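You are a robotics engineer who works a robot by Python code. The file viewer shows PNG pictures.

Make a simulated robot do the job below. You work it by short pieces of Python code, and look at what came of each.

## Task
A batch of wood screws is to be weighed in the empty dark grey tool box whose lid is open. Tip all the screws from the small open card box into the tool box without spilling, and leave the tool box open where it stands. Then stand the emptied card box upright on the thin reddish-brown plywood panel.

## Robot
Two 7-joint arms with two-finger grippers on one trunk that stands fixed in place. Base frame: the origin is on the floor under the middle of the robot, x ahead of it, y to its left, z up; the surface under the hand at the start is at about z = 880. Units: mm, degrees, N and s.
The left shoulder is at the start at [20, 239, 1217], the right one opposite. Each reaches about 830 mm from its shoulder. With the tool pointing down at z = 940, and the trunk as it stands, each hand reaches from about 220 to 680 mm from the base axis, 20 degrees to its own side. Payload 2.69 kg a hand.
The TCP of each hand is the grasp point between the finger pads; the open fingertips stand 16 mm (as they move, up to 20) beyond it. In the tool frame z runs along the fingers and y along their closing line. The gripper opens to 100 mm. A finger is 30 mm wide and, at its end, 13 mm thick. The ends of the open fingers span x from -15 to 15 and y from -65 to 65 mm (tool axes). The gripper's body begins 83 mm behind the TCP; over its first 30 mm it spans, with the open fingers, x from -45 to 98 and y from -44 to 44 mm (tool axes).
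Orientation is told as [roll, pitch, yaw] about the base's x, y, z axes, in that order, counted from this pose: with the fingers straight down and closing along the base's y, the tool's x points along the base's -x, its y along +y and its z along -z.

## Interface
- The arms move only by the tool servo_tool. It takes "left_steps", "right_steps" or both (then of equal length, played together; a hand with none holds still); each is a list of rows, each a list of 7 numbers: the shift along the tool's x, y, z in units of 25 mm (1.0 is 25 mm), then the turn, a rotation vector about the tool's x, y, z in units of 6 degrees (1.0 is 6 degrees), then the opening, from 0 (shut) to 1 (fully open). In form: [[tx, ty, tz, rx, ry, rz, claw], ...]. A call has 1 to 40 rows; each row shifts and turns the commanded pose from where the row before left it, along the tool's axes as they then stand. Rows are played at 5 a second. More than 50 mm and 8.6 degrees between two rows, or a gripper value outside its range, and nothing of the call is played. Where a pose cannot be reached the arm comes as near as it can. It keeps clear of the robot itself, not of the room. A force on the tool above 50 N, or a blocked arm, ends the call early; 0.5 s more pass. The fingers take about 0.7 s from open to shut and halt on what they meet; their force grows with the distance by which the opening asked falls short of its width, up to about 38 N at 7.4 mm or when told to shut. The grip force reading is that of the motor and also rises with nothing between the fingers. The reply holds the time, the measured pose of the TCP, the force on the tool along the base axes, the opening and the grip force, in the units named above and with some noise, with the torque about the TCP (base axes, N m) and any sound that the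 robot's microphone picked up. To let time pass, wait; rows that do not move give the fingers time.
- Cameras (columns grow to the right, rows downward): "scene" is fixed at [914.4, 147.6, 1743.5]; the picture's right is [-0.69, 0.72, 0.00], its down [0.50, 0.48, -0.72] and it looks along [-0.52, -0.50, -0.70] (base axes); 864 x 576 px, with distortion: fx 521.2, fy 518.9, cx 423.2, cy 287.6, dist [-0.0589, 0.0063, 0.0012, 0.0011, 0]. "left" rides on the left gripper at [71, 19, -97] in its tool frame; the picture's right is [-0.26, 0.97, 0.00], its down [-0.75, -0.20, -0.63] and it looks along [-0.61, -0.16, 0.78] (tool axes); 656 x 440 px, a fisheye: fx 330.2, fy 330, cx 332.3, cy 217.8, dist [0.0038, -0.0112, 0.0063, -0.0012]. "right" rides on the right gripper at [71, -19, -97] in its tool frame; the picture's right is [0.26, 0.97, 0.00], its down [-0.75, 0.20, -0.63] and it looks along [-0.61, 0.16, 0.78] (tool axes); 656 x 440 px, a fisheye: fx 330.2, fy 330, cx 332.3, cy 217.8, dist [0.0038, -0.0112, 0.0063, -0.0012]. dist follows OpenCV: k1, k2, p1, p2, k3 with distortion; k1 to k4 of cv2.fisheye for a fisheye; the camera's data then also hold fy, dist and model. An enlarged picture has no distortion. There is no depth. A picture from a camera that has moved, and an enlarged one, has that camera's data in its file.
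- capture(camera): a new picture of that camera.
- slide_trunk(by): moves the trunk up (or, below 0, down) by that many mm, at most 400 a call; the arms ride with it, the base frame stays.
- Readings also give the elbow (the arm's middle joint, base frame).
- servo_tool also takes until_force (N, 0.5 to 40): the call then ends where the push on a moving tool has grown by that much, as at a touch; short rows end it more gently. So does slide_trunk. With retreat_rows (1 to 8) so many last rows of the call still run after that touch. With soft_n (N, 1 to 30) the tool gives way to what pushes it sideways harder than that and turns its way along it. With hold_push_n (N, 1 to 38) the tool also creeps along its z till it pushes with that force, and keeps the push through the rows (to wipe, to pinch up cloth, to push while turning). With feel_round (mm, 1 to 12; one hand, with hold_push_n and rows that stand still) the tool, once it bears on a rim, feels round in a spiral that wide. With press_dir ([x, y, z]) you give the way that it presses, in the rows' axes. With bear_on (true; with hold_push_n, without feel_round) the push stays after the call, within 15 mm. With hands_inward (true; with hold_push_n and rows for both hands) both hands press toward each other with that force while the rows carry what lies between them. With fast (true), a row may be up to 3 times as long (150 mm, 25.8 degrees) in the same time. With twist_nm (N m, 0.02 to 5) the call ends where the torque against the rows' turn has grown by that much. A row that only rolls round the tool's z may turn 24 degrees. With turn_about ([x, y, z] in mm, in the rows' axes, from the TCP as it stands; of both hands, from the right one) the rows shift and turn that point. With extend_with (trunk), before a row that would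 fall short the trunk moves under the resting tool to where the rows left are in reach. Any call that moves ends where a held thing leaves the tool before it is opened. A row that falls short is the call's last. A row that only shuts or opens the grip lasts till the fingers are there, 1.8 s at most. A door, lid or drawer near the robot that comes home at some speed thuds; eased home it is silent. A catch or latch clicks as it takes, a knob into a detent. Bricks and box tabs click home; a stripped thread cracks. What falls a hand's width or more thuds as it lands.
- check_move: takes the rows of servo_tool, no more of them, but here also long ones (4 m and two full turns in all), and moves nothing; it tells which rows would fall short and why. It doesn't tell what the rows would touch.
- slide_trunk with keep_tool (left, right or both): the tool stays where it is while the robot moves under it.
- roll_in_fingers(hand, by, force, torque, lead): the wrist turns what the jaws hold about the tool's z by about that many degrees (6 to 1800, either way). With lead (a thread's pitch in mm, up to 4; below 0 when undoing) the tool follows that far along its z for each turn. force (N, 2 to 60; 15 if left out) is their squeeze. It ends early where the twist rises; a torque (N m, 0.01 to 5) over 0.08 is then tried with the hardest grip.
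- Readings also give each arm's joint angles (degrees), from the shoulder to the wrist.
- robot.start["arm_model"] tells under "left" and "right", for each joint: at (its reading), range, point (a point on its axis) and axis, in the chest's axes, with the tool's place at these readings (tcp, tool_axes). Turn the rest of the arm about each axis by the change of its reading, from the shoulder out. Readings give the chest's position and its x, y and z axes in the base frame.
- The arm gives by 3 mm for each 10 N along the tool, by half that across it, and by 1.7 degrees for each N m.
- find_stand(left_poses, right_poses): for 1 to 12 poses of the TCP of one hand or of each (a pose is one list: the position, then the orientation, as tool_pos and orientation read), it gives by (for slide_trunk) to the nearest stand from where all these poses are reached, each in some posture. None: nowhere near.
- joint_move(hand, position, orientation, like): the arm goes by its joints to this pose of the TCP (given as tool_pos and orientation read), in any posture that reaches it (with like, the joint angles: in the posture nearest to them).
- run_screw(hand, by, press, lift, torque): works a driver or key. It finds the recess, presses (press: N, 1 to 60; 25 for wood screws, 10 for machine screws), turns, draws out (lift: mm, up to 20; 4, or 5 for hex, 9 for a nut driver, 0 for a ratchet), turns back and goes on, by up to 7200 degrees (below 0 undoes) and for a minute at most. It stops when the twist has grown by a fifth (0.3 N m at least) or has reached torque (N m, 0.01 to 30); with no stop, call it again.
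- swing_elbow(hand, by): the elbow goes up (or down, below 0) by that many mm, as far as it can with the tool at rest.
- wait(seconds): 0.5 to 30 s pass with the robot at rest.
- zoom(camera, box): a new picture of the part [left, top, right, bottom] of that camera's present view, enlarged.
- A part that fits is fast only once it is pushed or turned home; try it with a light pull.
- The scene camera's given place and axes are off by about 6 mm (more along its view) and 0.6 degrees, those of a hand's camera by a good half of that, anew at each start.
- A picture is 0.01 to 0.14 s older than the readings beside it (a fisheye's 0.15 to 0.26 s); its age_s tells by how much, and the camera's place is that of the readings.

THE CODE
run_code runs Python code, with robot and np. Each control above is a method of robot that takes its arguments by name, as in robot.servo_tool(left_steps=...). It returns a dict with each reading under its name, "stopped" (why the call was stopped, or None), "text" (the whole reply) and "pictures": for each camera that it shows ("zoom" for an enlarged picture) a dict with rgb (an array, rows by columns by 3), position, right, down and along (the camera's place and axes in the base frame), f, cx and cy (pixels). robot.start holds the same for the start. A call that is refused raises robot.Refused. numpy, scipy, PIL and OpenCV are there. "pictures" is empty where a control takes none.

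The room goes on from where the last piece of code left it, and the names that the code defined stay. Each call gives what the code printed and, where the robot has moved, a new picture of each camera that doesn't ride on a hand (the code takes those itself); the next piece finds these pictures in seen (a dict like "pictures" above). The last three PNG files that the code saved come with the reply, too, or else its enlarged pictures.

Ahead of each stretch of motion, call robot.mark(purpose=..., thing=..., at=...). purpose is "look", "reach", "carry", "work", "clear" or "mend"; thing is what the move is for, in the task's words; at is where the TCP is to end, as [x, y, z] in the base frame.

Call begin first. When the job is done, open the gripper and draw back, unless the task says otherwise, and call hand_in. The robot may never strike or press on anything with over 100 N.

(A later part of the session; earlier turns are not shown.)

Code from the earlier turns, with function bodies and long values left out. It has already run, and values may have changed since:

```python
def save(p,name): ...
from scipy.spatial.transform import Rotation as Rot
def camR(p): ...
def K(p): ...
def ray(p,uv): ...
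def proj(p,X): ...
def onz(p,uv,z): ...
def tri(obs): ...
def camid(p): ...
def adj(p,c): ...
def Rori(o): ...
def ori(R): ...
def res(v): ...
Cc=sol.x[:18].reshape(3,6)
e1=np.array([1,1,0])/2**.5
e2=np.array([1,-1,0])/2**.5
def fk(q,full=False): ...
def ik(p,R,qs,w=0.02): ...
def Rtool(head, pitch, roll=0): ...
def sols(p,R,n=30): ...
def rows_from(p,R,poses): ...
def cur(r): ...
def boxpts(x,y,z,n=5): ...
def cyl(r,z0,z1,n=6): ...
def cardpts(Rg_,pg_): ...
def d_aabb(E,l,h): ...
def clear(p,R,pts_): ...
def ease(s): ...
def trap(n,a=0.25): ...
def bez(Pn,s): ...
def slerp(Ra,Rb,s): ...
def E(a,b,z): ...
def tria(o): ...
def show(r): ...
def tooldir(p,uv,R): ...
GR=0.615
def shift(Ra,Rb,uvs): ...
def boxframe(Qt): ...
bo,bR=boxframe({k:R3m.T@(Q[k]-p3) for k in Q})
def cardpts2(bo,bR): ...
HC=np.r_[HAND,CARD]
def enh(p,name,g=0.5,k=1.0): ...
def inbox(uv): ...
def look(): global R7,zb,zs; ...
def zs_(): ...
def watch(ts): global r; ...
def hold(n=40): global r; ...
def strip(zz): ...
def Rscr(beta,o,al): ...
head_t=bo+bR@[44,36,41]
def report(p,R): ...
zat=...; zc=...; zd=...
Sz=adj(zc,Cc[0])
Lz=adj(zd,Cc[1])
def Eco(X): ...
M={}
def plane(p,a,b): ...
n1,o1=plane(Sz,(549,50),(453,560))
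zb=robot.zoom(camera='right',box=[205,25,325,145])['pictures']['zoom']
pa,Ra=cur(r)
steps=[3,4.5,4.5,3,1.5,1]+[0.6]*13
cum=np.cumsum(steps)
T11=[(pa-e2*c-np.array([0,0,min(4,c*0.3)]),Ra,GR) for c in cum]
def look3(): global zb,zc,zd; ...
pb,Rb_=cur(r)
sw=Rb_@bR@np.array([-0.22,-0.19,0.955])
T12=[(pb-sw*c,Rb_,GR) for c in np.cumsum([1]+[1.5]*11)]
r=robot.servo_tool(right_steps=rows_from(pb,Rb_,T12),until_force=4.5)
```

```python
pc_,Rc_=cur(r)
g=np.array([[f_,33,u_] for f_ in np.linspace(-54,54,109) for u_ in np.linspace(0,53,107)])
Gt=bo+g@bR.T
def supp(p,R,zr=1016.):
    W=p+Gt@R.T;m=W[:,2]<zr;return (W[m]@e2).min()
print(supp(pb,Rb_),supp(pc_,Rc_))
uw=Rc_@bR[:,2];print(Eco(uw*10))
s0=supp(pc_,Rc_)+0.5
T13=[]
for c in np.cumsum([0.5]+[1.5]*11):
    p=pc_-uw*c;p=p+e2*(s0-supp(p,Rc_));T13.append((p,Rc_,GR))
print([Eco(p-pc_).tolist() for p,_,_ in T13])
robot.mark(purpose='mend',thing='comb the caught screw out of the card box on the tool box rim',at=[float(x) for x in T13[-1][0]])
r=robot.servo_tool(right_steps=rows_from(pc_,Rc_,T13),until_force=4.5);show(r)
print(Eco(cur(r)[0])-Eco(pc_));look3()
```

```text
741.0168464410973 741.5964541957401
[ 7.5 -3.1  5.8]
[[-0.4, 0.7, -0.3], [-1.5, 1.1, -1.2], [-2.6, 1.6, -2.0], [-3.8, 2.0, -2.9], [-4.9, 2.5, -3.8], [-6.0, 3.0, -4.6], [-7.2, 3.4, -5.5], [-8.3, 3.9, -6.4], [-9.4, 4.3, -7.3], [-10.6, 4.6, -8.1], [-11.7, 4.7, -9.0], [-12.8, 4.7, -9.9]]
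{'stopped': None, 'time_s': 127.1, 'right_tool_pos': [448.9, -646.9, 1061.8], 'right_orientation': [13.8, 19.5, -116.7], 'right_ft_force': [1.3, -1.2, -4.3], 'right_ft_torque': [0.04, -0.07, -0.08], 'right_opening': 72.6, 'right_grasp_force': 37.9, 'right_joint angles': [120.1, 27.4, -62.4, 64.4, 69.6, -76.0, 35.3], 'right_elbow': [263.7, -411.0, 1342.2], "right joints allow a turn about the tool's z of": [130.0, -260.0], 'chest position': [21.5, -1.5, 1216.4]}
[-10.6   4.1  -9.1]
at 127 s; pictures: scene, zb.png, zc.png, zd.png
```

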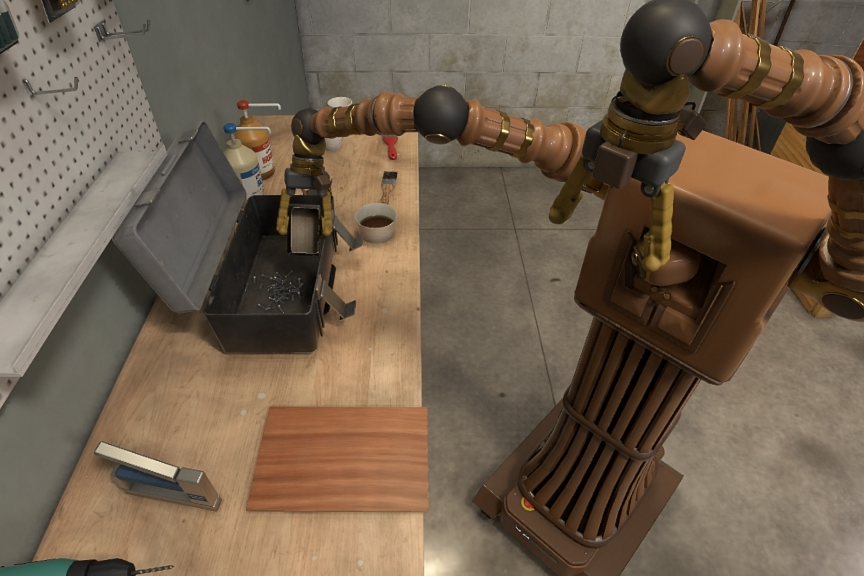

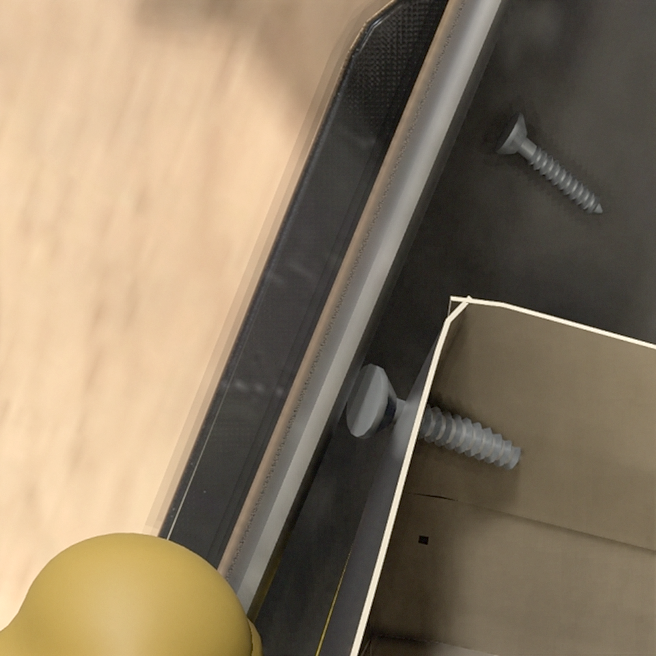

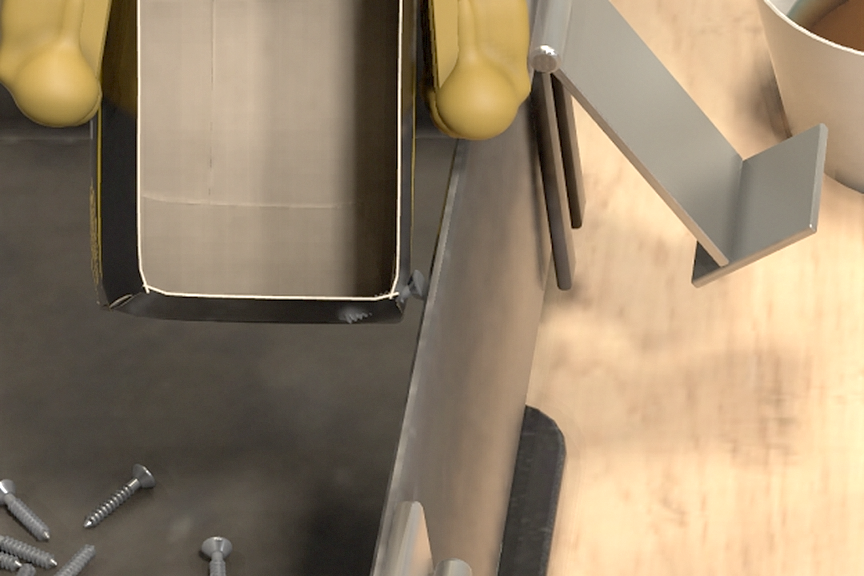

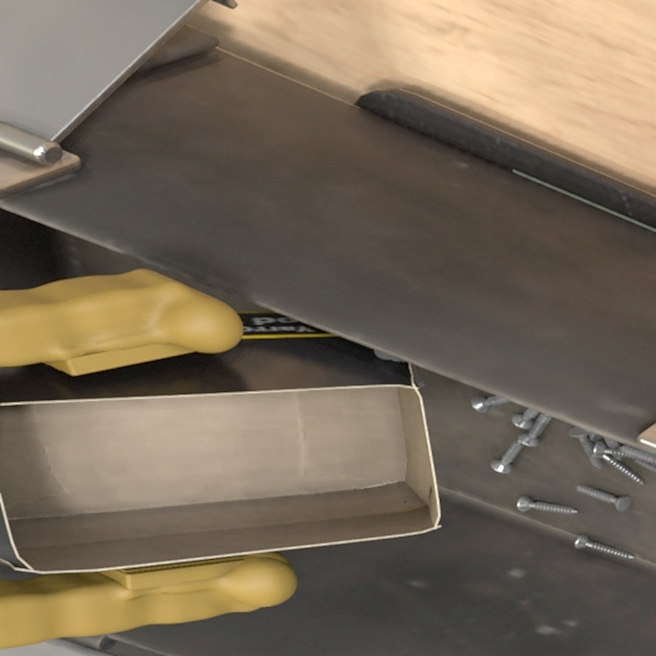

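```python
pd,Rd=cur(r)
def Rflat(beta,o,al):
    b,o_=np.radians(beta),np.radians(o)
    m=np.array([0,1.,0]);fu=np.array([1.,0,0]);u_=np.array([0,0,1.])
    w=-np.sin(b)*fu+np.cos(b)*u_;L=np.cos(b)*fu+np.sin(b)*u_
    Z=np.array([0,0,1.])
    Wm=np.c_[np.cos(o_)*e1-np.sin(o_)*Z,np.sin(o_)*e1+np.cos(o_)*Z,e2]
    Rbox=Rot.from_euler('z',90+al,degrees=True).as_matrix()@Wm@np.c_[m,w,L].T
    U,_,Vt=np.linalg.svd(Rbox@bR.T);return U@Vt
Rf=Rflat(52,4,1.0)
hw_t=bo+bR@[45,33,37]
hw=pd+Rd@hw_t;s0=supp(pd,Rd)+0.2;print(Eco(hw),s0,np.degrees(np.linalg.norm(Rot.from_matrix(Rf@Rd.T).as_rotvec())))
T14=[]
for s in np.linspace(0.1,1,12):
    R=slerp(Rd,Rf,s);p=hw-R@hw_t;p=p+e2*(s0-supp(p,R));T14.append((p,R,GR))
print([Eco(p+R@hw_t).tolist() for p,R,_ in T14])
report(*T14[-1][:2])
rows=rows_from(pd,Rd,T14);ck=robot.check_move(right_steps=rows);print(ck['text'])
if 'every row' in ck['text']:
    robot.mark(purpose='mend',thing='press the caught screw back into the card box on the tool box wall',at=[float(x) for x in T14[-1][0]])
    r=robot.servo_tool(right_steps=rows,until_force=4.0);show(r)
    p,R=cur(r);print(Eco(p+R@hw_t),supp(p,R));look3()
```

```text
[-110.2  745.5 1012.6] 741.1477829430327 14.561793414672973
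[[-110.2, 745.4, 1012.6], [-110.2, 745.0, 1012.6], [-110.2, 744.7, 1012.6], [-110.2, 744.4, 1012.6], [-110.2, 744.0, 1012.6], [-110.2, 743.7, 1012.6], [-110.2, 743.3, 1012.6], [-110.2, 743.0, 1012.6], [-110.2, 742.7, 1012.6], [-110.2, 742.3, 1012.6], [-110.2, 742.0, 1012.6], [-110.2, 741.7, 1012.6]]
head -107.7 738.4 1015.7
seam -108.5 744.3 1005.8
tip1 -135.7 724.8 1045.4
tip2 -150.6 725.7 1039.6
cam -91.0 741.1 1181.4
A -96.3 746.8 1021.3
crease -115.7 742.9 997.0
botL -133.8 744.2 982.8
nearbot -200.4 739.4 1067.7
every row is in reach
{'stopped': "stopped in row 12 (right hand): the force on the tool changed by as much as was asked; the commanded pose now lies on the row's line, as far along as the tool got", 'time_s': 130.1, 'right_tool_pos': [442.0, -648.9, 1058.9], 'right_orientation': [6.1, 21.3, -130.1], 'right_ft_force': [2.3, -2.4, -3.8], 'right_ft_torque': [0.02, -0.07, -0.08], 'right_opening': 72.6, 'right_grasp_force': 37.9, 'right_joint angles': [118.3, 28.9, -62.9, 61.0, 68.3, -79.1, 49.5], 'right_elbow': [264.2, -415.1, 1329.1], "right joints allow a turn about the tool's z of": [120.0, -270.0], 'chest position': [21.6, -1.7, 1216.4]}
[-110.7  742.1 1013.7] 741.2663256163768
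at 130 s; pictures: scene, zb.png, zc.png, zd.png
```

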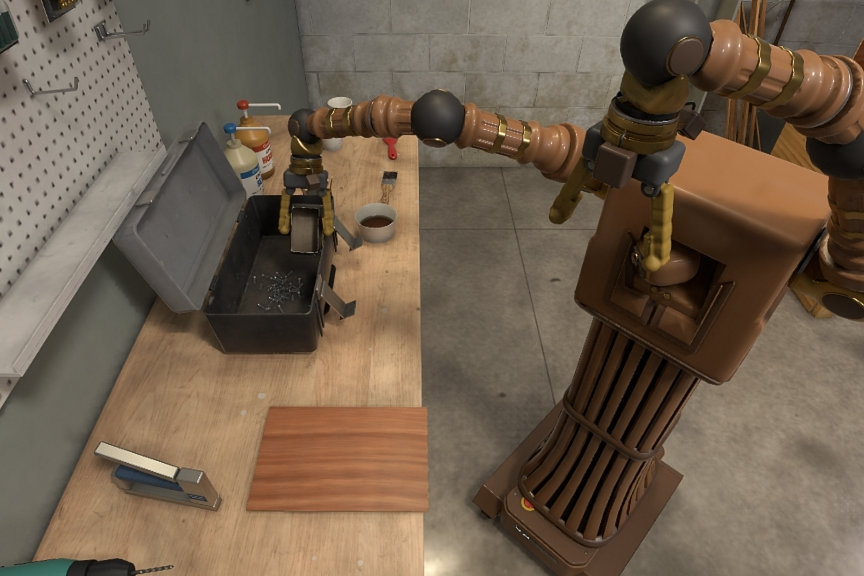

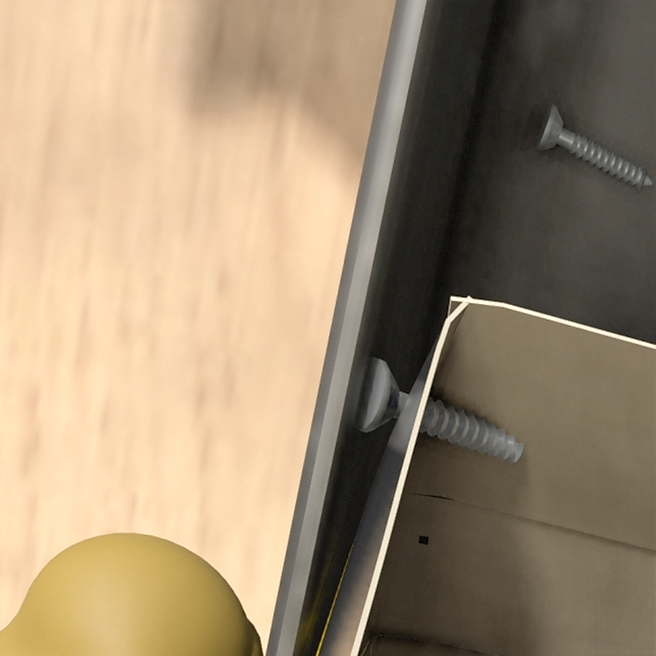

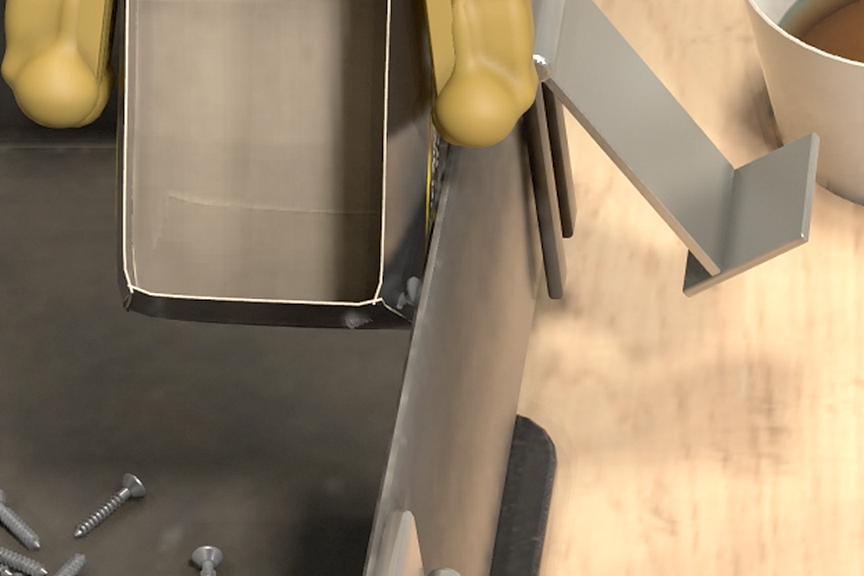

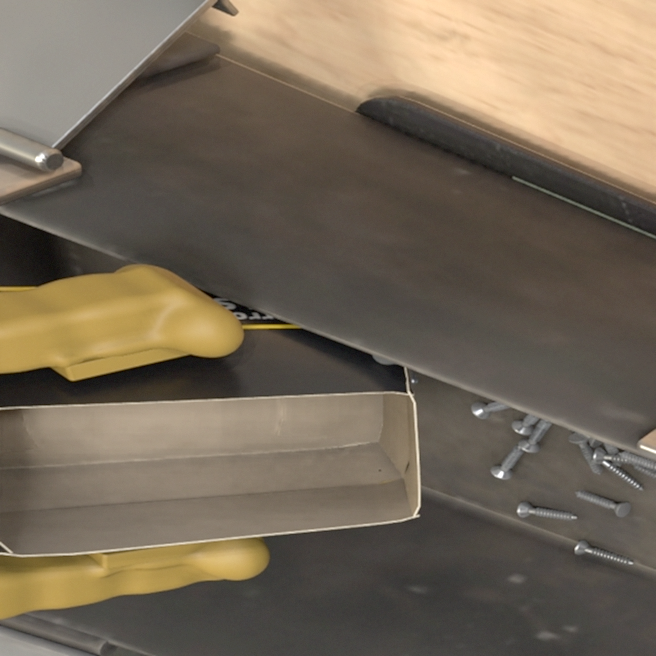

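```python
pe,Re=cur(r)
s_touch=supp(pe,Re)+0.5   # about 1.5 N less than now
Rf=Rflat(58,4,1.0)
hw0=pe+Re@hw_t;hw1=E(-92,hw0@e2,1025.5)
T15=[]
N=12
for i,s in enumerate(trap(N,0.3)):
    R=slerp(Re,Rf,s);p=hw0+(hw1-hw0)*s-R@hw_t
    off=[2.0,3.5,4,4,4,4,3.5,3,2.2,1.4,0.7,0.2][i]
    p=p+e2*(s_touch+off-supp(p,R));T15.append((p,R,GR))
print([Eco(p+R@hw_t).tolist() for p,R,_ in T15]);report(*T15[-1][:2])
rows=rows_from(pe,Re,T15);ck=robot.check_move(right_steps=rows);print(ck['text'])
if 'every row' in ck['text']:
    robot.mark(purpose='mend',thing='comb the caught screw out of the card box on the tool box rim',at=[float(x) for x in T15[-1][0]])
    r=robot.servo_tool(right_steps=rows+[[0,0,0,0,0,0,GR]]*2,until_force=7.0);show(r)
    p,R=cur(r);print(Eco(p+R@hw_t),supp(p,R));look3()
```

```text
[[-110.4, 744.5, 1013.9], [-109.5, 745.9, 1014.5], [-108.0, 746.3, 1015.5], [-105.8, 746.1, 1016.8], [-103.6, 745.9, 1018.2], [-101.4, 745.7, 1019.6], [-99.2, 745.1, 1021.0], [-96.9, 744.4, 1022.4], [-94.8, 743.5, 1023.8], [-93.2, 742.6, 1024.7], [-92.3, 741.8, 1025.3], [-92.0, 741.3, 1025.5]]
head -89.2 738.1 1028.3
seam -91.1 744.0 1018.6
tip1 -113.8 724.2 1060.7
tip2 -129.3 725.0 1056.5
cam -55.3 740.6 1191.3
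A -77.3 746.6 1032.7
crease -99.1 742.5 1010.5
botL -118.6 743.7 998.3
nearbot -175.9 738.3 1089.7
every row is in reach
{'stopped': None, 'time_s': 133.1, 'right_tool_pos': [458.6, -634.3, 1072.8], 'right_orientation': [4.3, 15.0, -132.2], 'right_ft_force': [1.7, -1.3, -5.1], 'right_mean force': [1.12, -2.33, -4.73], 'right_ft_torque': [-0.08, -0.11, -0.03], 'right_opening': 72.6, 'right_grasp_force': 37.6, 'right_joint angles': [117.6, 23.1, -65.0, 61.0, 65.3, -78.7, 56.4], 'right_elbow': [280.7, -390.4, 1339.0], "right joints allow a turn about the tool's z of": [110.0, -270.0], 'chest position': [21.5, -1.7, 1216.5]}
[ -93.1  743.3 1024.6] 743.8537730356788
at 133 s; pictures: scene, zb.png, zc.png, zd.png
```

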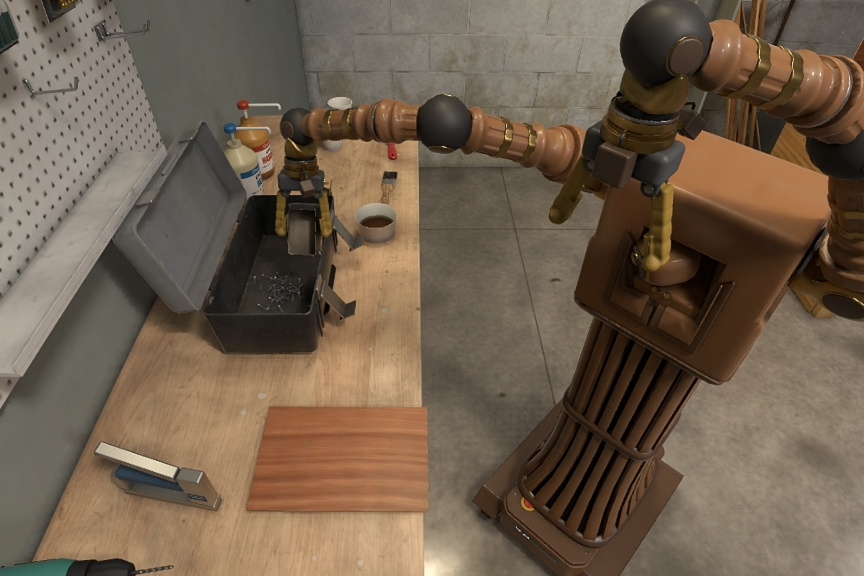

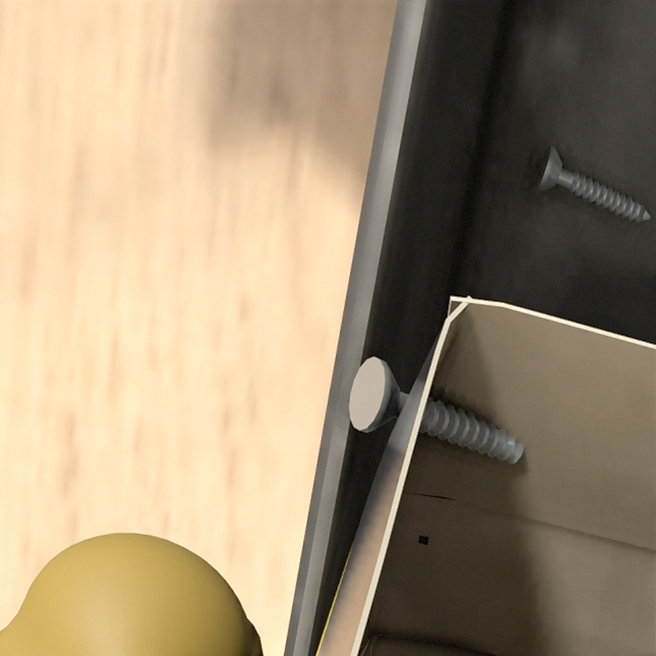

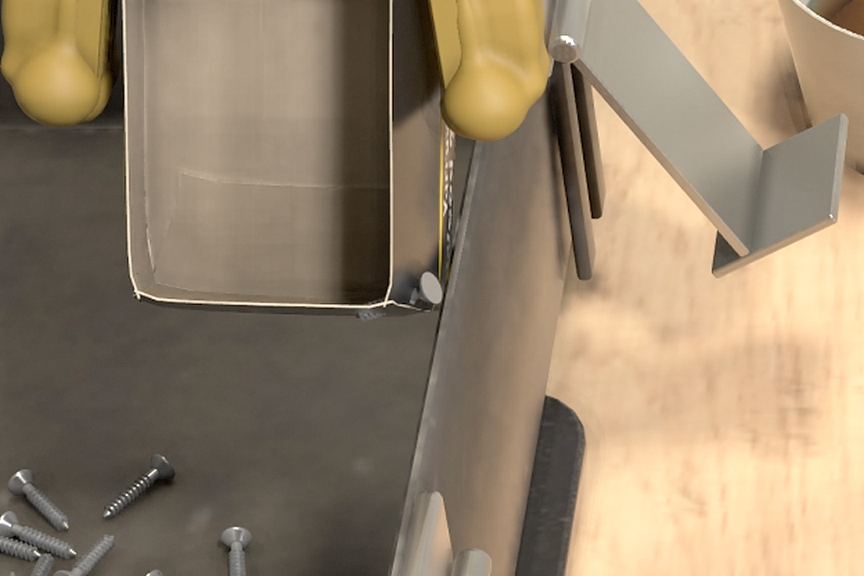

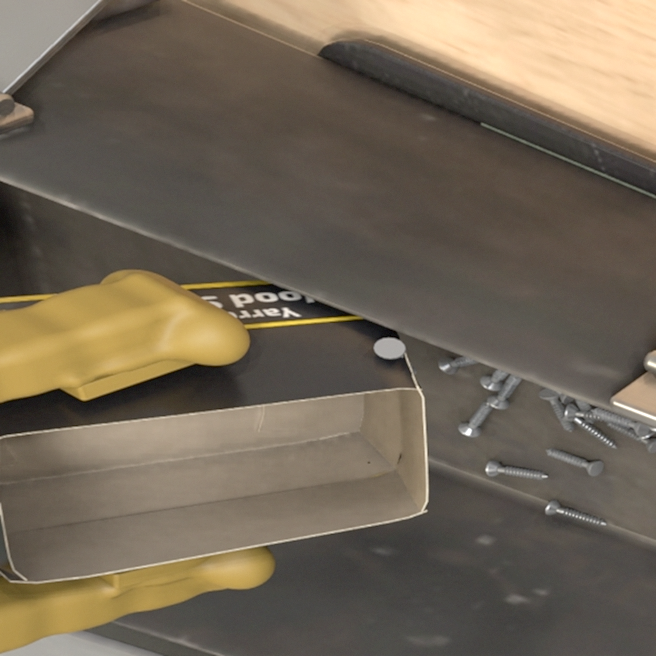

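```python
pf,Rf_=cur(r)
s0=supp(pf,Rf_)+0.2
T16=[]
for c in np.cumsum([1]+[1.5]*12):
    p=pf+E(-0.8*c,0,-c);p=p+e2*(s0-supp(p,Rf_));T16.append((p,Rf_,GR))
print([Eco(p-pf).tolist() for p,_,_ in T16][::3])
robot.mark(purpose='mend',thing='comb the caught screw out of the card box on the tool box rim',at=[float(x) for x in T16[-1][0]])
r=robot.servo_tool(right_steps=rows_from(pf,Rf_,T16),until_force=5.0);show(r)
p,R=cur(r);print(Eco(p-pf),Eco(p+R@hw_t),supp(p,R));look3()
```

```text
[[-0.8, 0.3, -1.0], [-4.4, 0.7, -5.5], [-8.0, 1.1, -10.0], [-11.6, 1.4, -14.5], [-15.2, 1.6, -19.0]]
{'stopped': "stopped in row 11 (right hand): the force on the tool changed by as much as was asked; the commanded pose now lies on the row's line, as far along as the tool got", 'time_s': 135.7, 'right_tool_pos': [453.0, -640.9, 1061.4], 'right_orientation': [4.3, 15.0, -132.1], 'right_ft_force': [2.4, -2.5, -6.0], 'right_ft_torque': [-0.09, -0.14, -0.03], 'right_opening': 72.6, 'right_grasp_force': 38.2, 'right_joint angles': [116.9, 24.4, -64.3, 61.0, 65.2, -77.6, 55.2], 'right_elbow': [276.2, -395.7, 1335.0], "right joints allow a turn about the tool's z of": [110.0, -270.0], 'chest position': [21.6, -1.7, 1216.4]}
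[ -8.6   0.7 -11.4] [-101.8  744.  1013.2] 743.5000129437144
at 136 s; pictures: scene, zb.png, zc.png, zd.png
```

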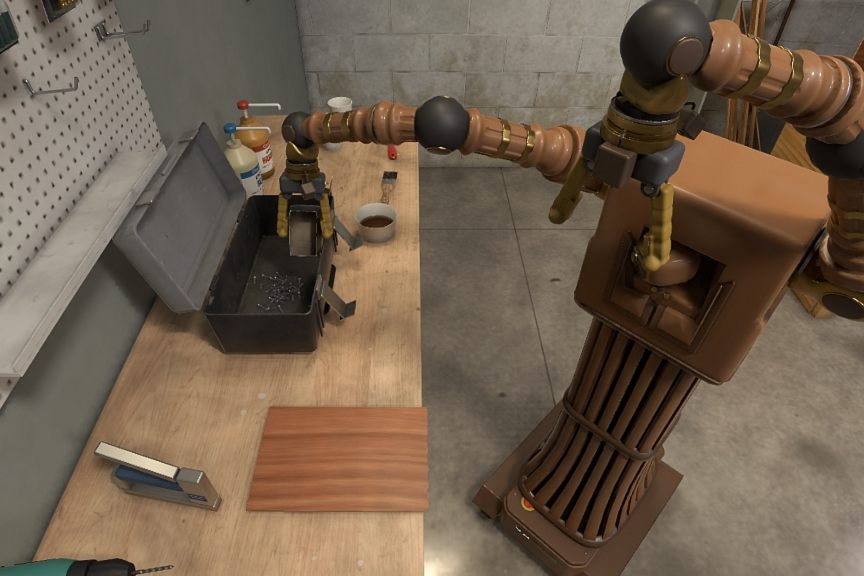

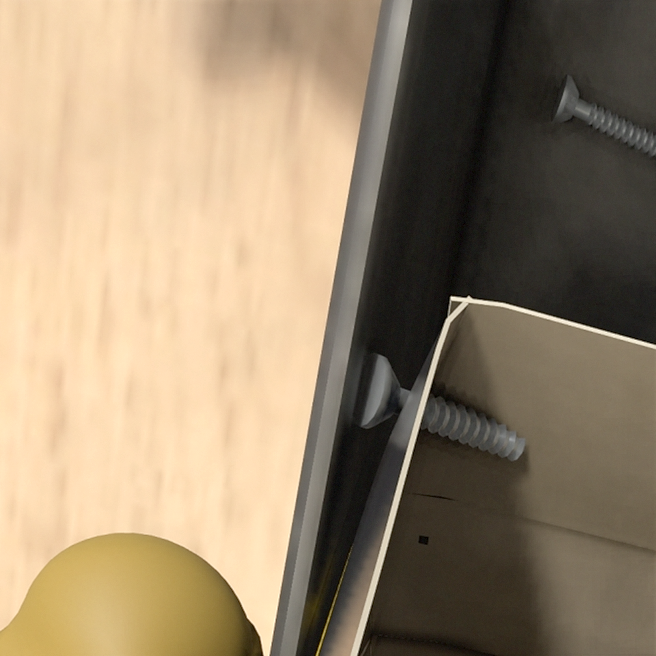

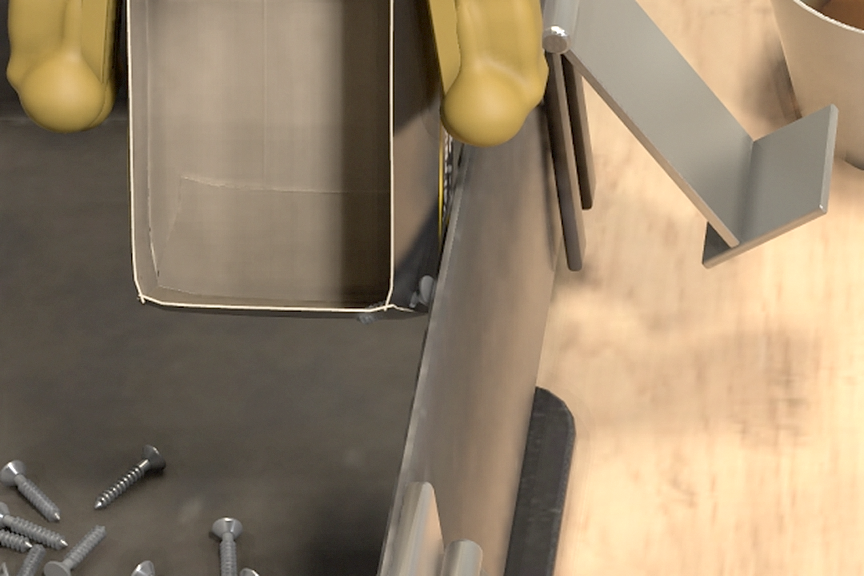

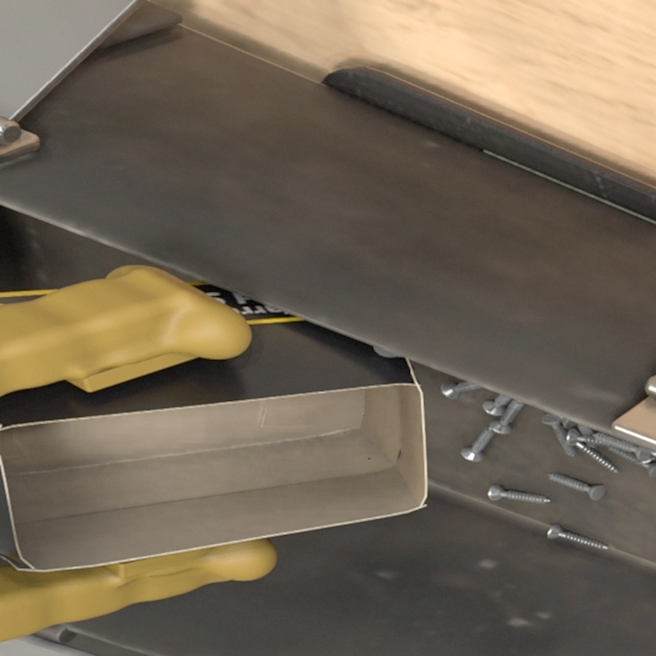

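```python
pg_,Rg_=cur(r)
Rr=Rtool(15,14,104)
ctr_t=bo+bR@[25,0,35]
pr=E(-105,835,1092)-Rr@ctr_t
print(pr,bR.T@Rr.T@[0,0,-1],np.degrees(np.linalg.norm(Rot.from_matrix(Rr@Rg_.T).as_rotvec())))
ss=trap(24,0.2)
T17=[(bez([pg_,pg_+E(0,45,35),pr+[0,0,10],pr],min(1,s*1.25)),slerp(Rg_,Rr,np.clip((s-0.04)/0.96,0,1)),GR) for s in ss]
print([clear(p,R,HC) for p,R,c in T17])
print([round(supp(p,R),1) for p,R,c in T17[:4]])
q=np.array(r['right_joint angles'])
for p,R,c in T17[3::4]:
    q,e=ik(p+[-20,0,0],R,q,0.02);print(q.round(0),round(e,1),fk(q,True)[2][3].round(0))
rows=rows_from(pg_,Rg_,T17);A=np.array(rows);print(np.linalg.norm(A[:,:3],axis=1).max()*25,np.linalg.norm(A[:,3:6],axis=1).max()*6)
ck=robot.check_move(right_steps=rows);print(ck['text'])
```

```text
[ 482.27 -663.13 1103.73] [ 0.3  -0.94  0.17] 139.95625829554507
[(0, 0), (2, 0), (6, 0), (8, 0), (12, 0), (14, 0), (17, 0), (24, 0), (32, 0), (41, 0), (39, 1), (36, 1), (34, 1), (34, 1), (37, 1), (41, 1), (47, 1), (53, 1), (56, 0), (53, 0), (51, 0), (50, 0), (50, 0), (50, 0)]
[np.float64(744.5), np.float64(747.2), np.float64(751.8), np.float64(754.4)]
[114.  30. -63.  50.  65. -84.  66.] 0.0 [ 269. -423. 1313.]
[ 103.   50.  -53.   11.   74. -100.  107.] 3.1 [ 208. -503. 1241.]
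[ 101.   55.  -44.   11.   83. -100.  131.] 5.4 [ 190. -515. 1227.]
[114.  50. -46.  39.  88. -94. 140.] 0.0 [ 202. -502. 1273.]
[124.  47. -47.  62.  97. -86. 149.] 0.0 [ 202. -490. 1314.]
[128.  45. -48.  71. 101. -81. 153.] 0.0 [ 199. -484. 1330.]
7.929200716249466 7.589818779584888
right hand would fall short: row 7, 8, 9, 10, 11 (row 7: the arm is stretched; short by 6.0 mm and 7.0 degrees; another posture of the arm reaches the last pose; with extend_with the robot looks for a place from which the rows are in reach)
at 136 s; pictures: scene
```

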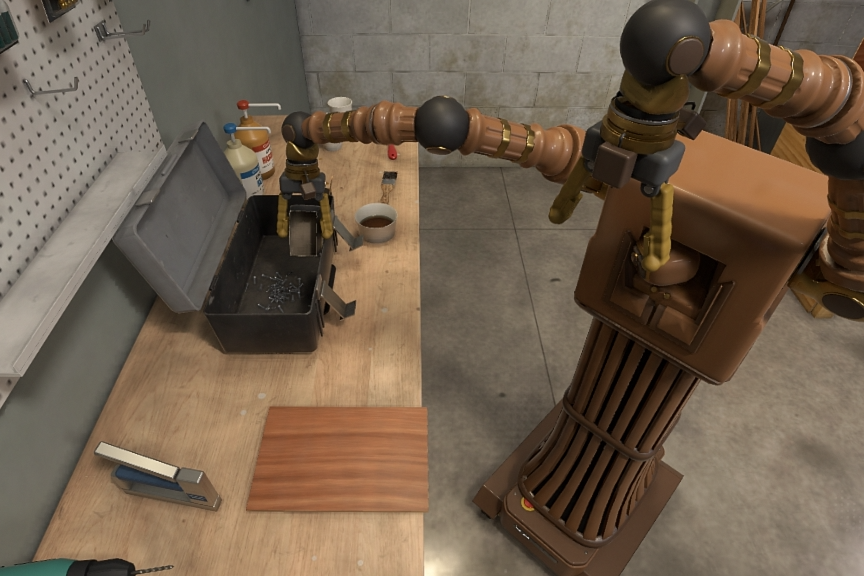

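```python
def hpr(R):
    z=R[:,2];h=np.degrees(np.arctan2(z[1],z[0]));p=np.degrees(-np.arcsin(z[2]));M_=Rtool(h,p).T@R
    return np.array([h,p,np.degrees(np.arctan2(M_[1,0],M_[0,0]))])
h0=hpr(Rg_);print(h0)
h1=np.array([8.5,14,104.]);Rr=Rtool(*h1);pr=E(-105,832,1088)-Rr@ctr_t
T17=[]
for s in ss:
    a=np.clip((s-0.03)/0.97,0,1);h=h0+(h1-h0)*np.array([min(1,a*1.6),1-(1-a)**1.4,a**1.1])
    T17.append((bez([pg_,pg_+E(0,45,35),pr+[0,0,10],pr],min(1,s*1.1)),Rtool(*h),GR))
print([clear(p,R,HC) for p,R,c in T17]);print([round(supp(p,R),1) for p,R,c in T17[:4]])
rows=rows_from(pg_,Rg_,T17);A=np.array(rows);mx=np.linalg.norm(A[:,3:6],axis=1).max()*6;print(mx)
ck=robot.check_move(right_steps=rows);print(ck['text'])
if 'every row' in ck['text'] and mx<8.6:
    robot.mark(purpose='mend',thing='turn the card box so the caught screw drops free, over the tool box',at=[float(x) for x in pr])
    r=robot.servo_tool(right_steps=rows+[[0,0,0,0,0,0,GR]]*4);show(r);look()
```

```text
[ 31.7   74.41 -15.63]
[(0, 0), (2, 0), (5, 0), (9, 0), (14, 0), (20, 0), (27, 0), (35, 0), (43, 0), (52, 0), (61, 0), (59, 0), (55, 0), (52, 0), (51, 0), (50, 0), (50, 0), (50, 0), (46, 0), (43, 0), (43, 0), (43, 0), (43, 0), (44, 0)]
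[np.float64(744.3), np.float64(746.8), np.float64(751.2), np.float64(755.6)]
8.83237855128526
every row is in reach
at 136 s; pictures: scene
```

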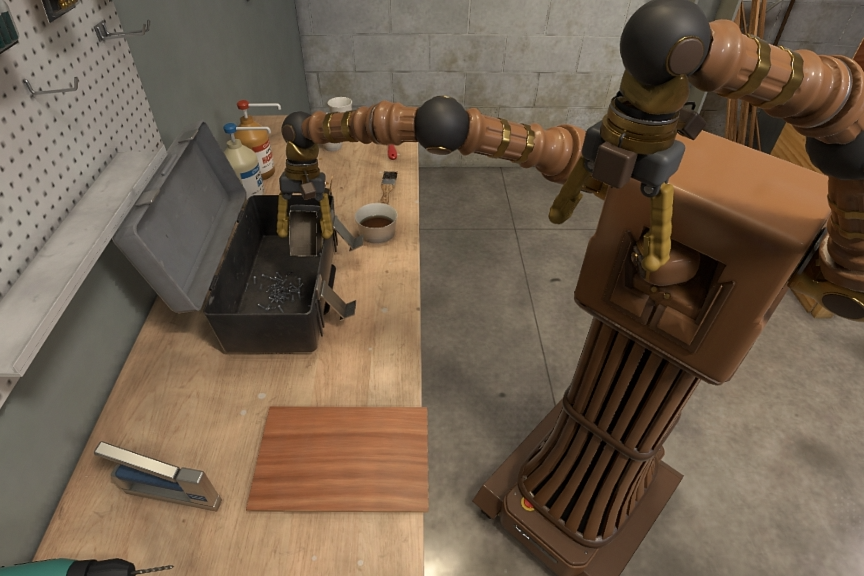

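```python
pr=E(-105,828,1078)-Rr@ctr_t
T17=[]
for s in trap(26,0.2):
    a=np.clip((s-0.03)/0.97,0,1);h=h0+(h1-h0)*np.array([min(1,a*1.6),1-(1-a)**1.4,a**1.1])
    T17.append((bez([pg_,pg_+E(0,45,35),pr+[0,0,10],pr],min(1,s*1.1)),Rtool(*h),GR))
print([clear(p,R,HC) for p,R,c in T17])
rows=rows_from(pg_,Rg_,T17)
robot.mark(purpose='mend',thing='turn the card box so the caught screw drops free, over the tool box',at=[float(x) for x in pr])
r=robot.servo_tool(right_steps=rows+[[0,0,0,0,0,0,GR]]*4);show(r);look()
```

```text
[(0, 0), (1, 0), (5, 0), (8, 0), (12, 0), (17, 0), (22, 0), (29, 0), (35, 0), (42, 0), (49, 0), (56, 0), (53, 0), (48, 0), (45, 0), (42, 0), (41, 0), (40, 0), (40, 0), (38, 0), (34, 0), (32, 0), (32, 0), (32, 0), (33, 0), (33, 0)]
{'stopped': None, 'time_s': 142.6, 'right_tool_pos': [476.7, -653.7, 1089.7], 'right_orientation': [-75.4, -13.6, 95.1], 'right_ft_force': [0.6, 0.2, -5.4], 'right_mean force': [-0.07, 0.14, -5.41], 'right_ft_torque': [-0.11, 0.07, 0.01], 'right_opening': 72.6, 'right_grasp_force': 38.2, 'right_joint angles': [136.6, 46.1, -45.3, 81.3, 101.9, -71.9, 145.0], 'right_elbow': [178.3, -486.2, 1355.2], "right joints allow a turn about the tool's z of": [20.0, -350.0], 'chest position': [22.6, -1.1, 1218.1]}
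at 143 s; pictures: scene, r7.png, zb.png, zs.png
```

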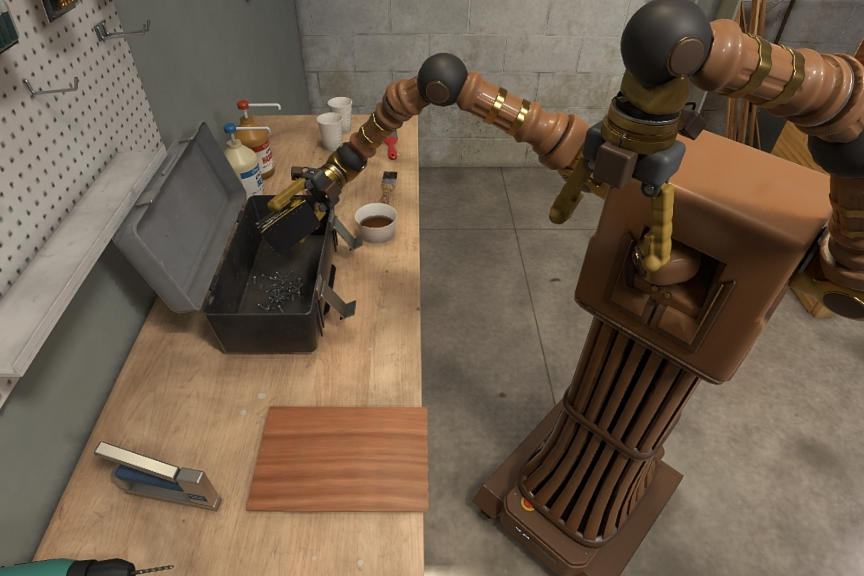

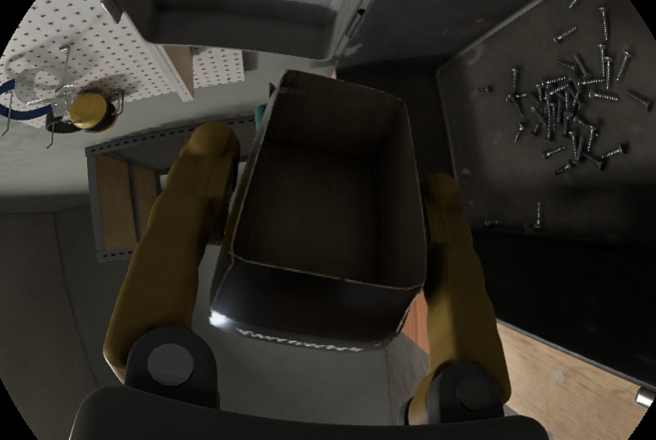

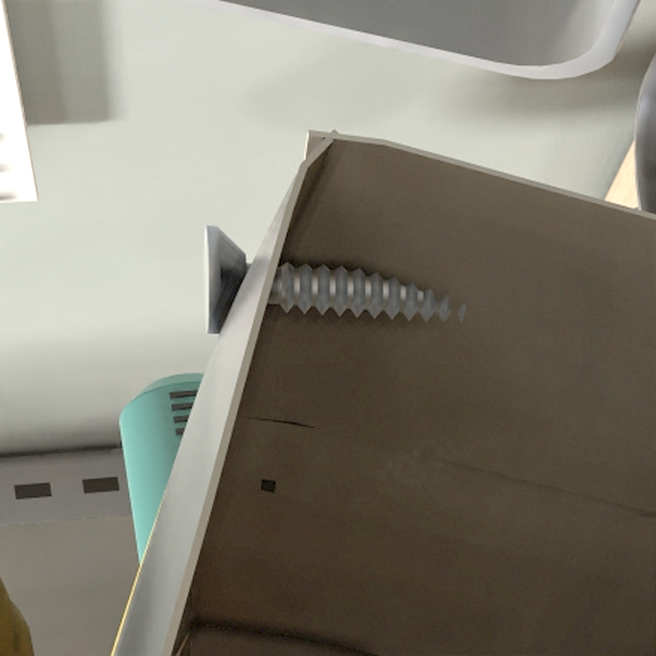

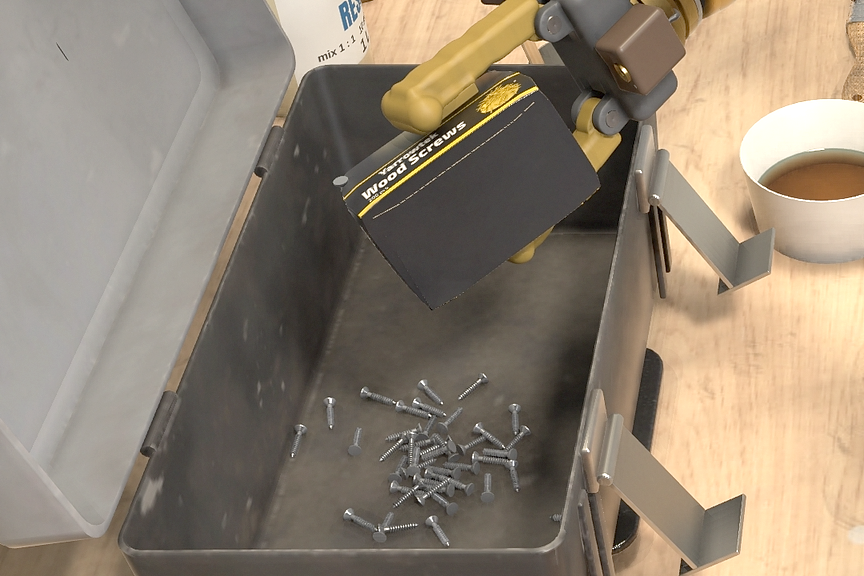

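```python
ph,Rh=cur(r)
zb_h=zb
for hd in (8.5,-10,-25):
  for pit,ro in((0,125),(0,135),(0,145)):
    R=Rtool(hd,pit,ro);p=E(-110,835,0)-R@ctr_t
    for z in range(1060,1200,2):
        p[2]=z
        if clear(p,R,HC)[0]>=20:break
    T=[(ph+(p-ph)*s,slerp(Rh,R,s),GR) for s in np.linspace(0.125,1,8)]
    q,e=ik(p+[-20,0,0],R,np.array(r['right_joint angles']),0.02)
    print(hd,pit,ro,p.round(0),bR.T@R.T@[0,0,-1],q.round(0),robot.check_move(right_steps=rows_from(ph,Rh,T))['text'][:110])
```

```text
8.5 0 125 [ 478. -665. 1106.] [ 0.17 -0.81  0.56] [137.  55. -38.  77. 103. -77. 161.] every row is in reach
8.5 0 135 [ 478. -666. 1106.] [ 0.2  -0.7   0.69] [138.  56. -37.  76. 101. -76. 171.] every row is in reach
8.5 0 145 [ 478. -668. 1116.] [ 0.24 -0.56  0.79] [160.  66. -37.  82.  90. -59. 171.] right hand would fall short: row 7, 8 (row 7: joint 7 at its end (1 is at the shoulder); short by 4.0 mm and 4
-10 0 125 [ 480. -654. 1116.] [ 0.17 -0.81  0.56] [145.  48. -40.  96. 126. -69. 143.] every row is in reach
-10 0 135 [ 480. -655. 1128.] [ 0.2  -0.7   0.69] [148.  48. -41.  97. 125. -67. 153.] every row is in reach
-10 0 145 [ 480. -657. 1136.] [ 0.24 -0.56  0.79] [151.  49. -41.  97. 123. -64. 163.] every row is in reach
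-25 0 125 [ 485. -646. 1116.] [ 0.17 -0.81  0.56] [142.  42. -35. 105. 151. -69. 131.] every row is in reach
-25 0 135 [ 485. -647. 1128.] [ 0.2  -0.7   0.69] [146.  43. -36. 106. 150. -67. 139.] every row is in reach
-25 0 145 [ 484. -649. 1136.] [ 0.24 -0.56  0.79] [150.  44. -36. 106. 149. -65. 147.] every row is in reach
at 143 s; pictures: scene
```

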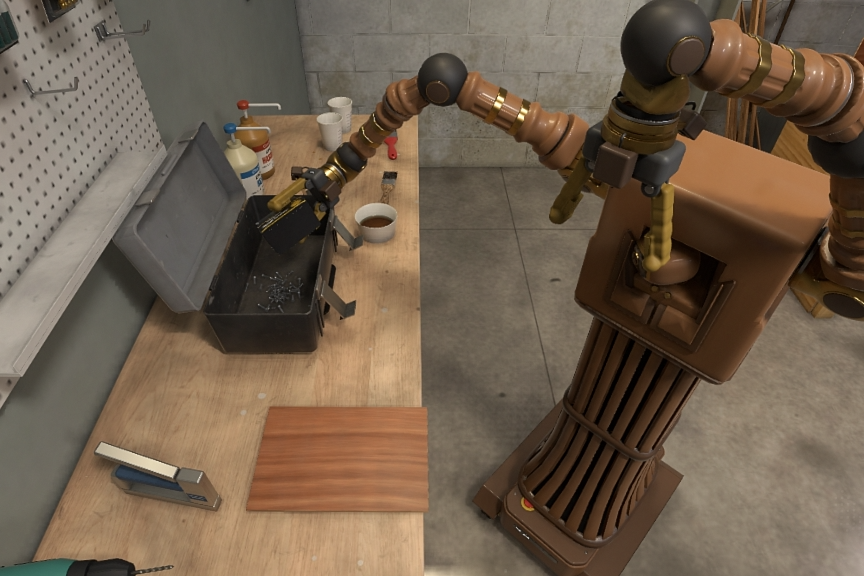

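```python
R=Rtool(-12,-4,140);p=E(-105,842,0)-R@ctr_t
for z in range(1060,1200,2):
    p[2]=z
    if clear(p,R,HC)[0]>=20:break
print(p,bR.T@R.T@[0,0,-1],Eco(p+R@hw_t))
T18=[(ph+(p-ph)*np.array([s,s,min(1,1.2*s)]),slerp(Rh,R,s),GR) for s in trap(14,0.2)]
print([clear(p_,R_,HC) for p_,R_,c in T18])
rows=rows_from(ph,Rh,T18);ck=robot.check_move(right_steps=rows);print(ck['text'])
if 'every row' in ck['text'] and min(clear(p_,R_,HC)[0] for p_,R_,c in T18)>=17:
    robot.mark(purpose='mend',thing='tip the last screw out of the card box into the tool box',at=[float(x) for x in p])
    r=robot.servo_tool(right_steps=rows+[[0,0,0,0,0,0,GR]]*5);show(r);look()
```

```text
[ 488.42 -656.31 1140.  ] [ 0.15 -0.63  0.76] [-121.   873.2 1149.7]
[(33, 0), (36, 0), (38, 0), (38, 0), (39, 0), (39, 0), (41, 0), (37, 0), (34, 0), (31, 0), (29, 0), (24, 0), (21, 0), (20, 0)]
every row is in reach
{'stopped': None, 'time_s': 146.5, 'right_tool_pos': [488.4, -656.1, 1140.7], 'right_orientation': [-95.8, -49.9, 82.4], 'right_ft_force': [1.5, 0.0, -6.2], 'right_mean force': [0.27, -0.05, -5.44], 'right_ft_torque': [-0.04, 0.05, -0.02], 'right_opening': 72.6, 'right_grasp_force': 38.0, 'right_joint angles': [150.8, 50.2, -38.2, 96.6, 127.7, -66.5, 153.6], 'right_elbow': [135.4, -498.0, 1372.5], "right joints allow a turn about the tool's z of": [30.0, -360.0], 'chest position': [21.4, -0.3, 1216.3]}
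at 147 s; pictures: scene, r7.png, zb.png, zs.png
```

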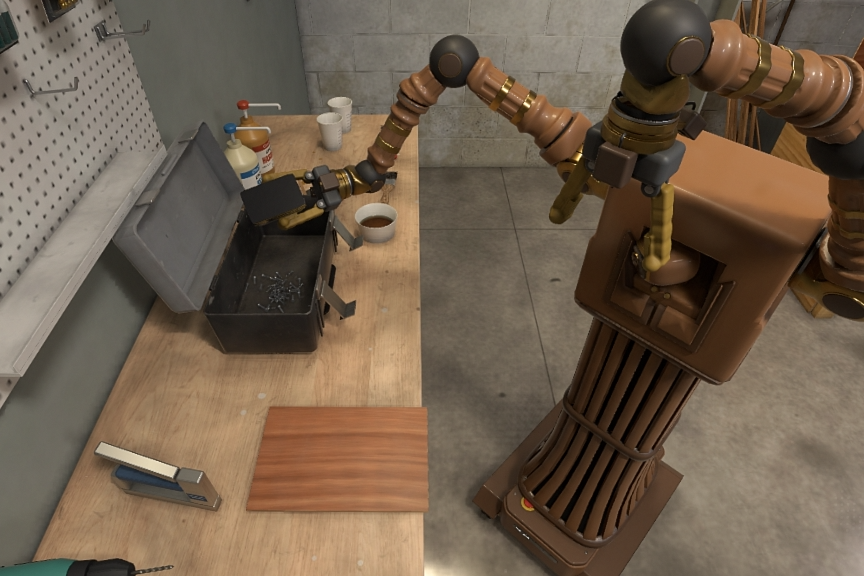

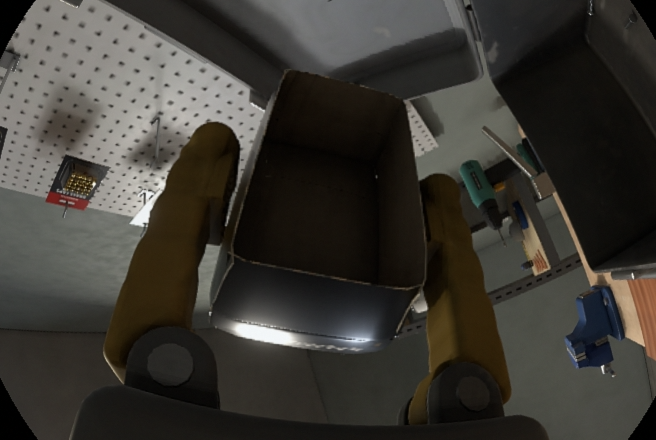

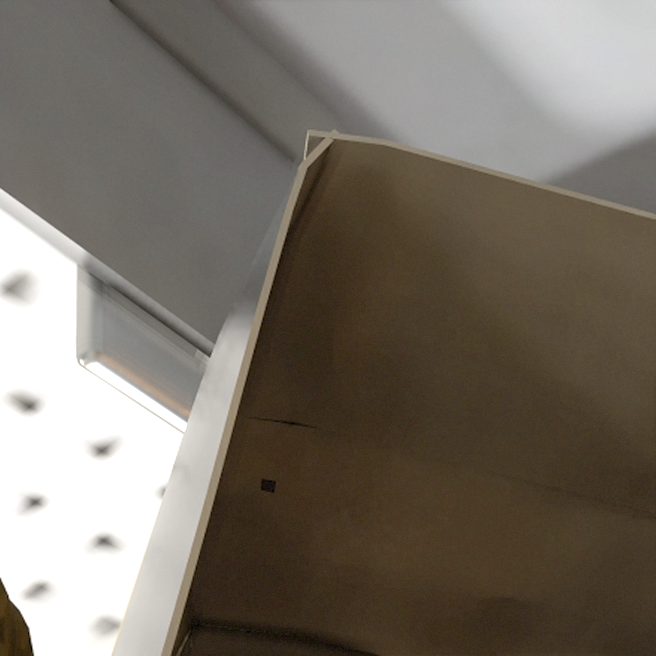

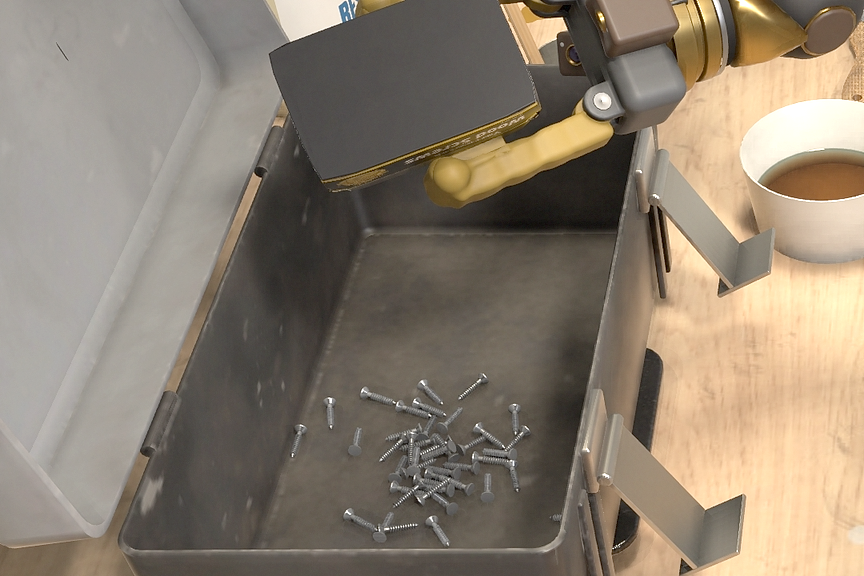

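```python
r=robot.wait(seconds=0.5);print(r['text'][-400:])
za=robot.zoom(camera='scene',box=[215,180,345,320])['pictures']['zoom'];enh(za,'za.png',0.7,1.5)
zl2=robot.zoom(camera='left',box=[10,120,160,260])['pictures']['zoom'];enh(zl2,'zl2.png',0.6,1.5)
zb=robot.zoom(camera='right',box=[190,50,490,350])['pictures']['zoom'];enh(zb,'zb.png',0.5,2.5)
```

```text
0.3, -4.9]
right_mean force: [-0.05, 0.1, -5.34]
right_ft_torque: [-0.03, 0.06, 0.0]
right_opening: 72.6
right_grasp_force: 37.9
right_joint angles: [150.8, 50.2, -38.2, 96.6, 127.7, -66.5, 153.6]
right_elbow: [135.4, -498.0, 1372.5]
trunk travel left (down, up): [-444.0, 246.0]
chest position: [21.4, -0.2, 1216.3]
chest axes: [[0.9998, 0.0, -0.0176], [0.0, 1.0, 0.0006], [0.0176, -0.0006, 0.9998]]
at 147 s; pictures: scene, za.png, zl2.png, zb.png
```

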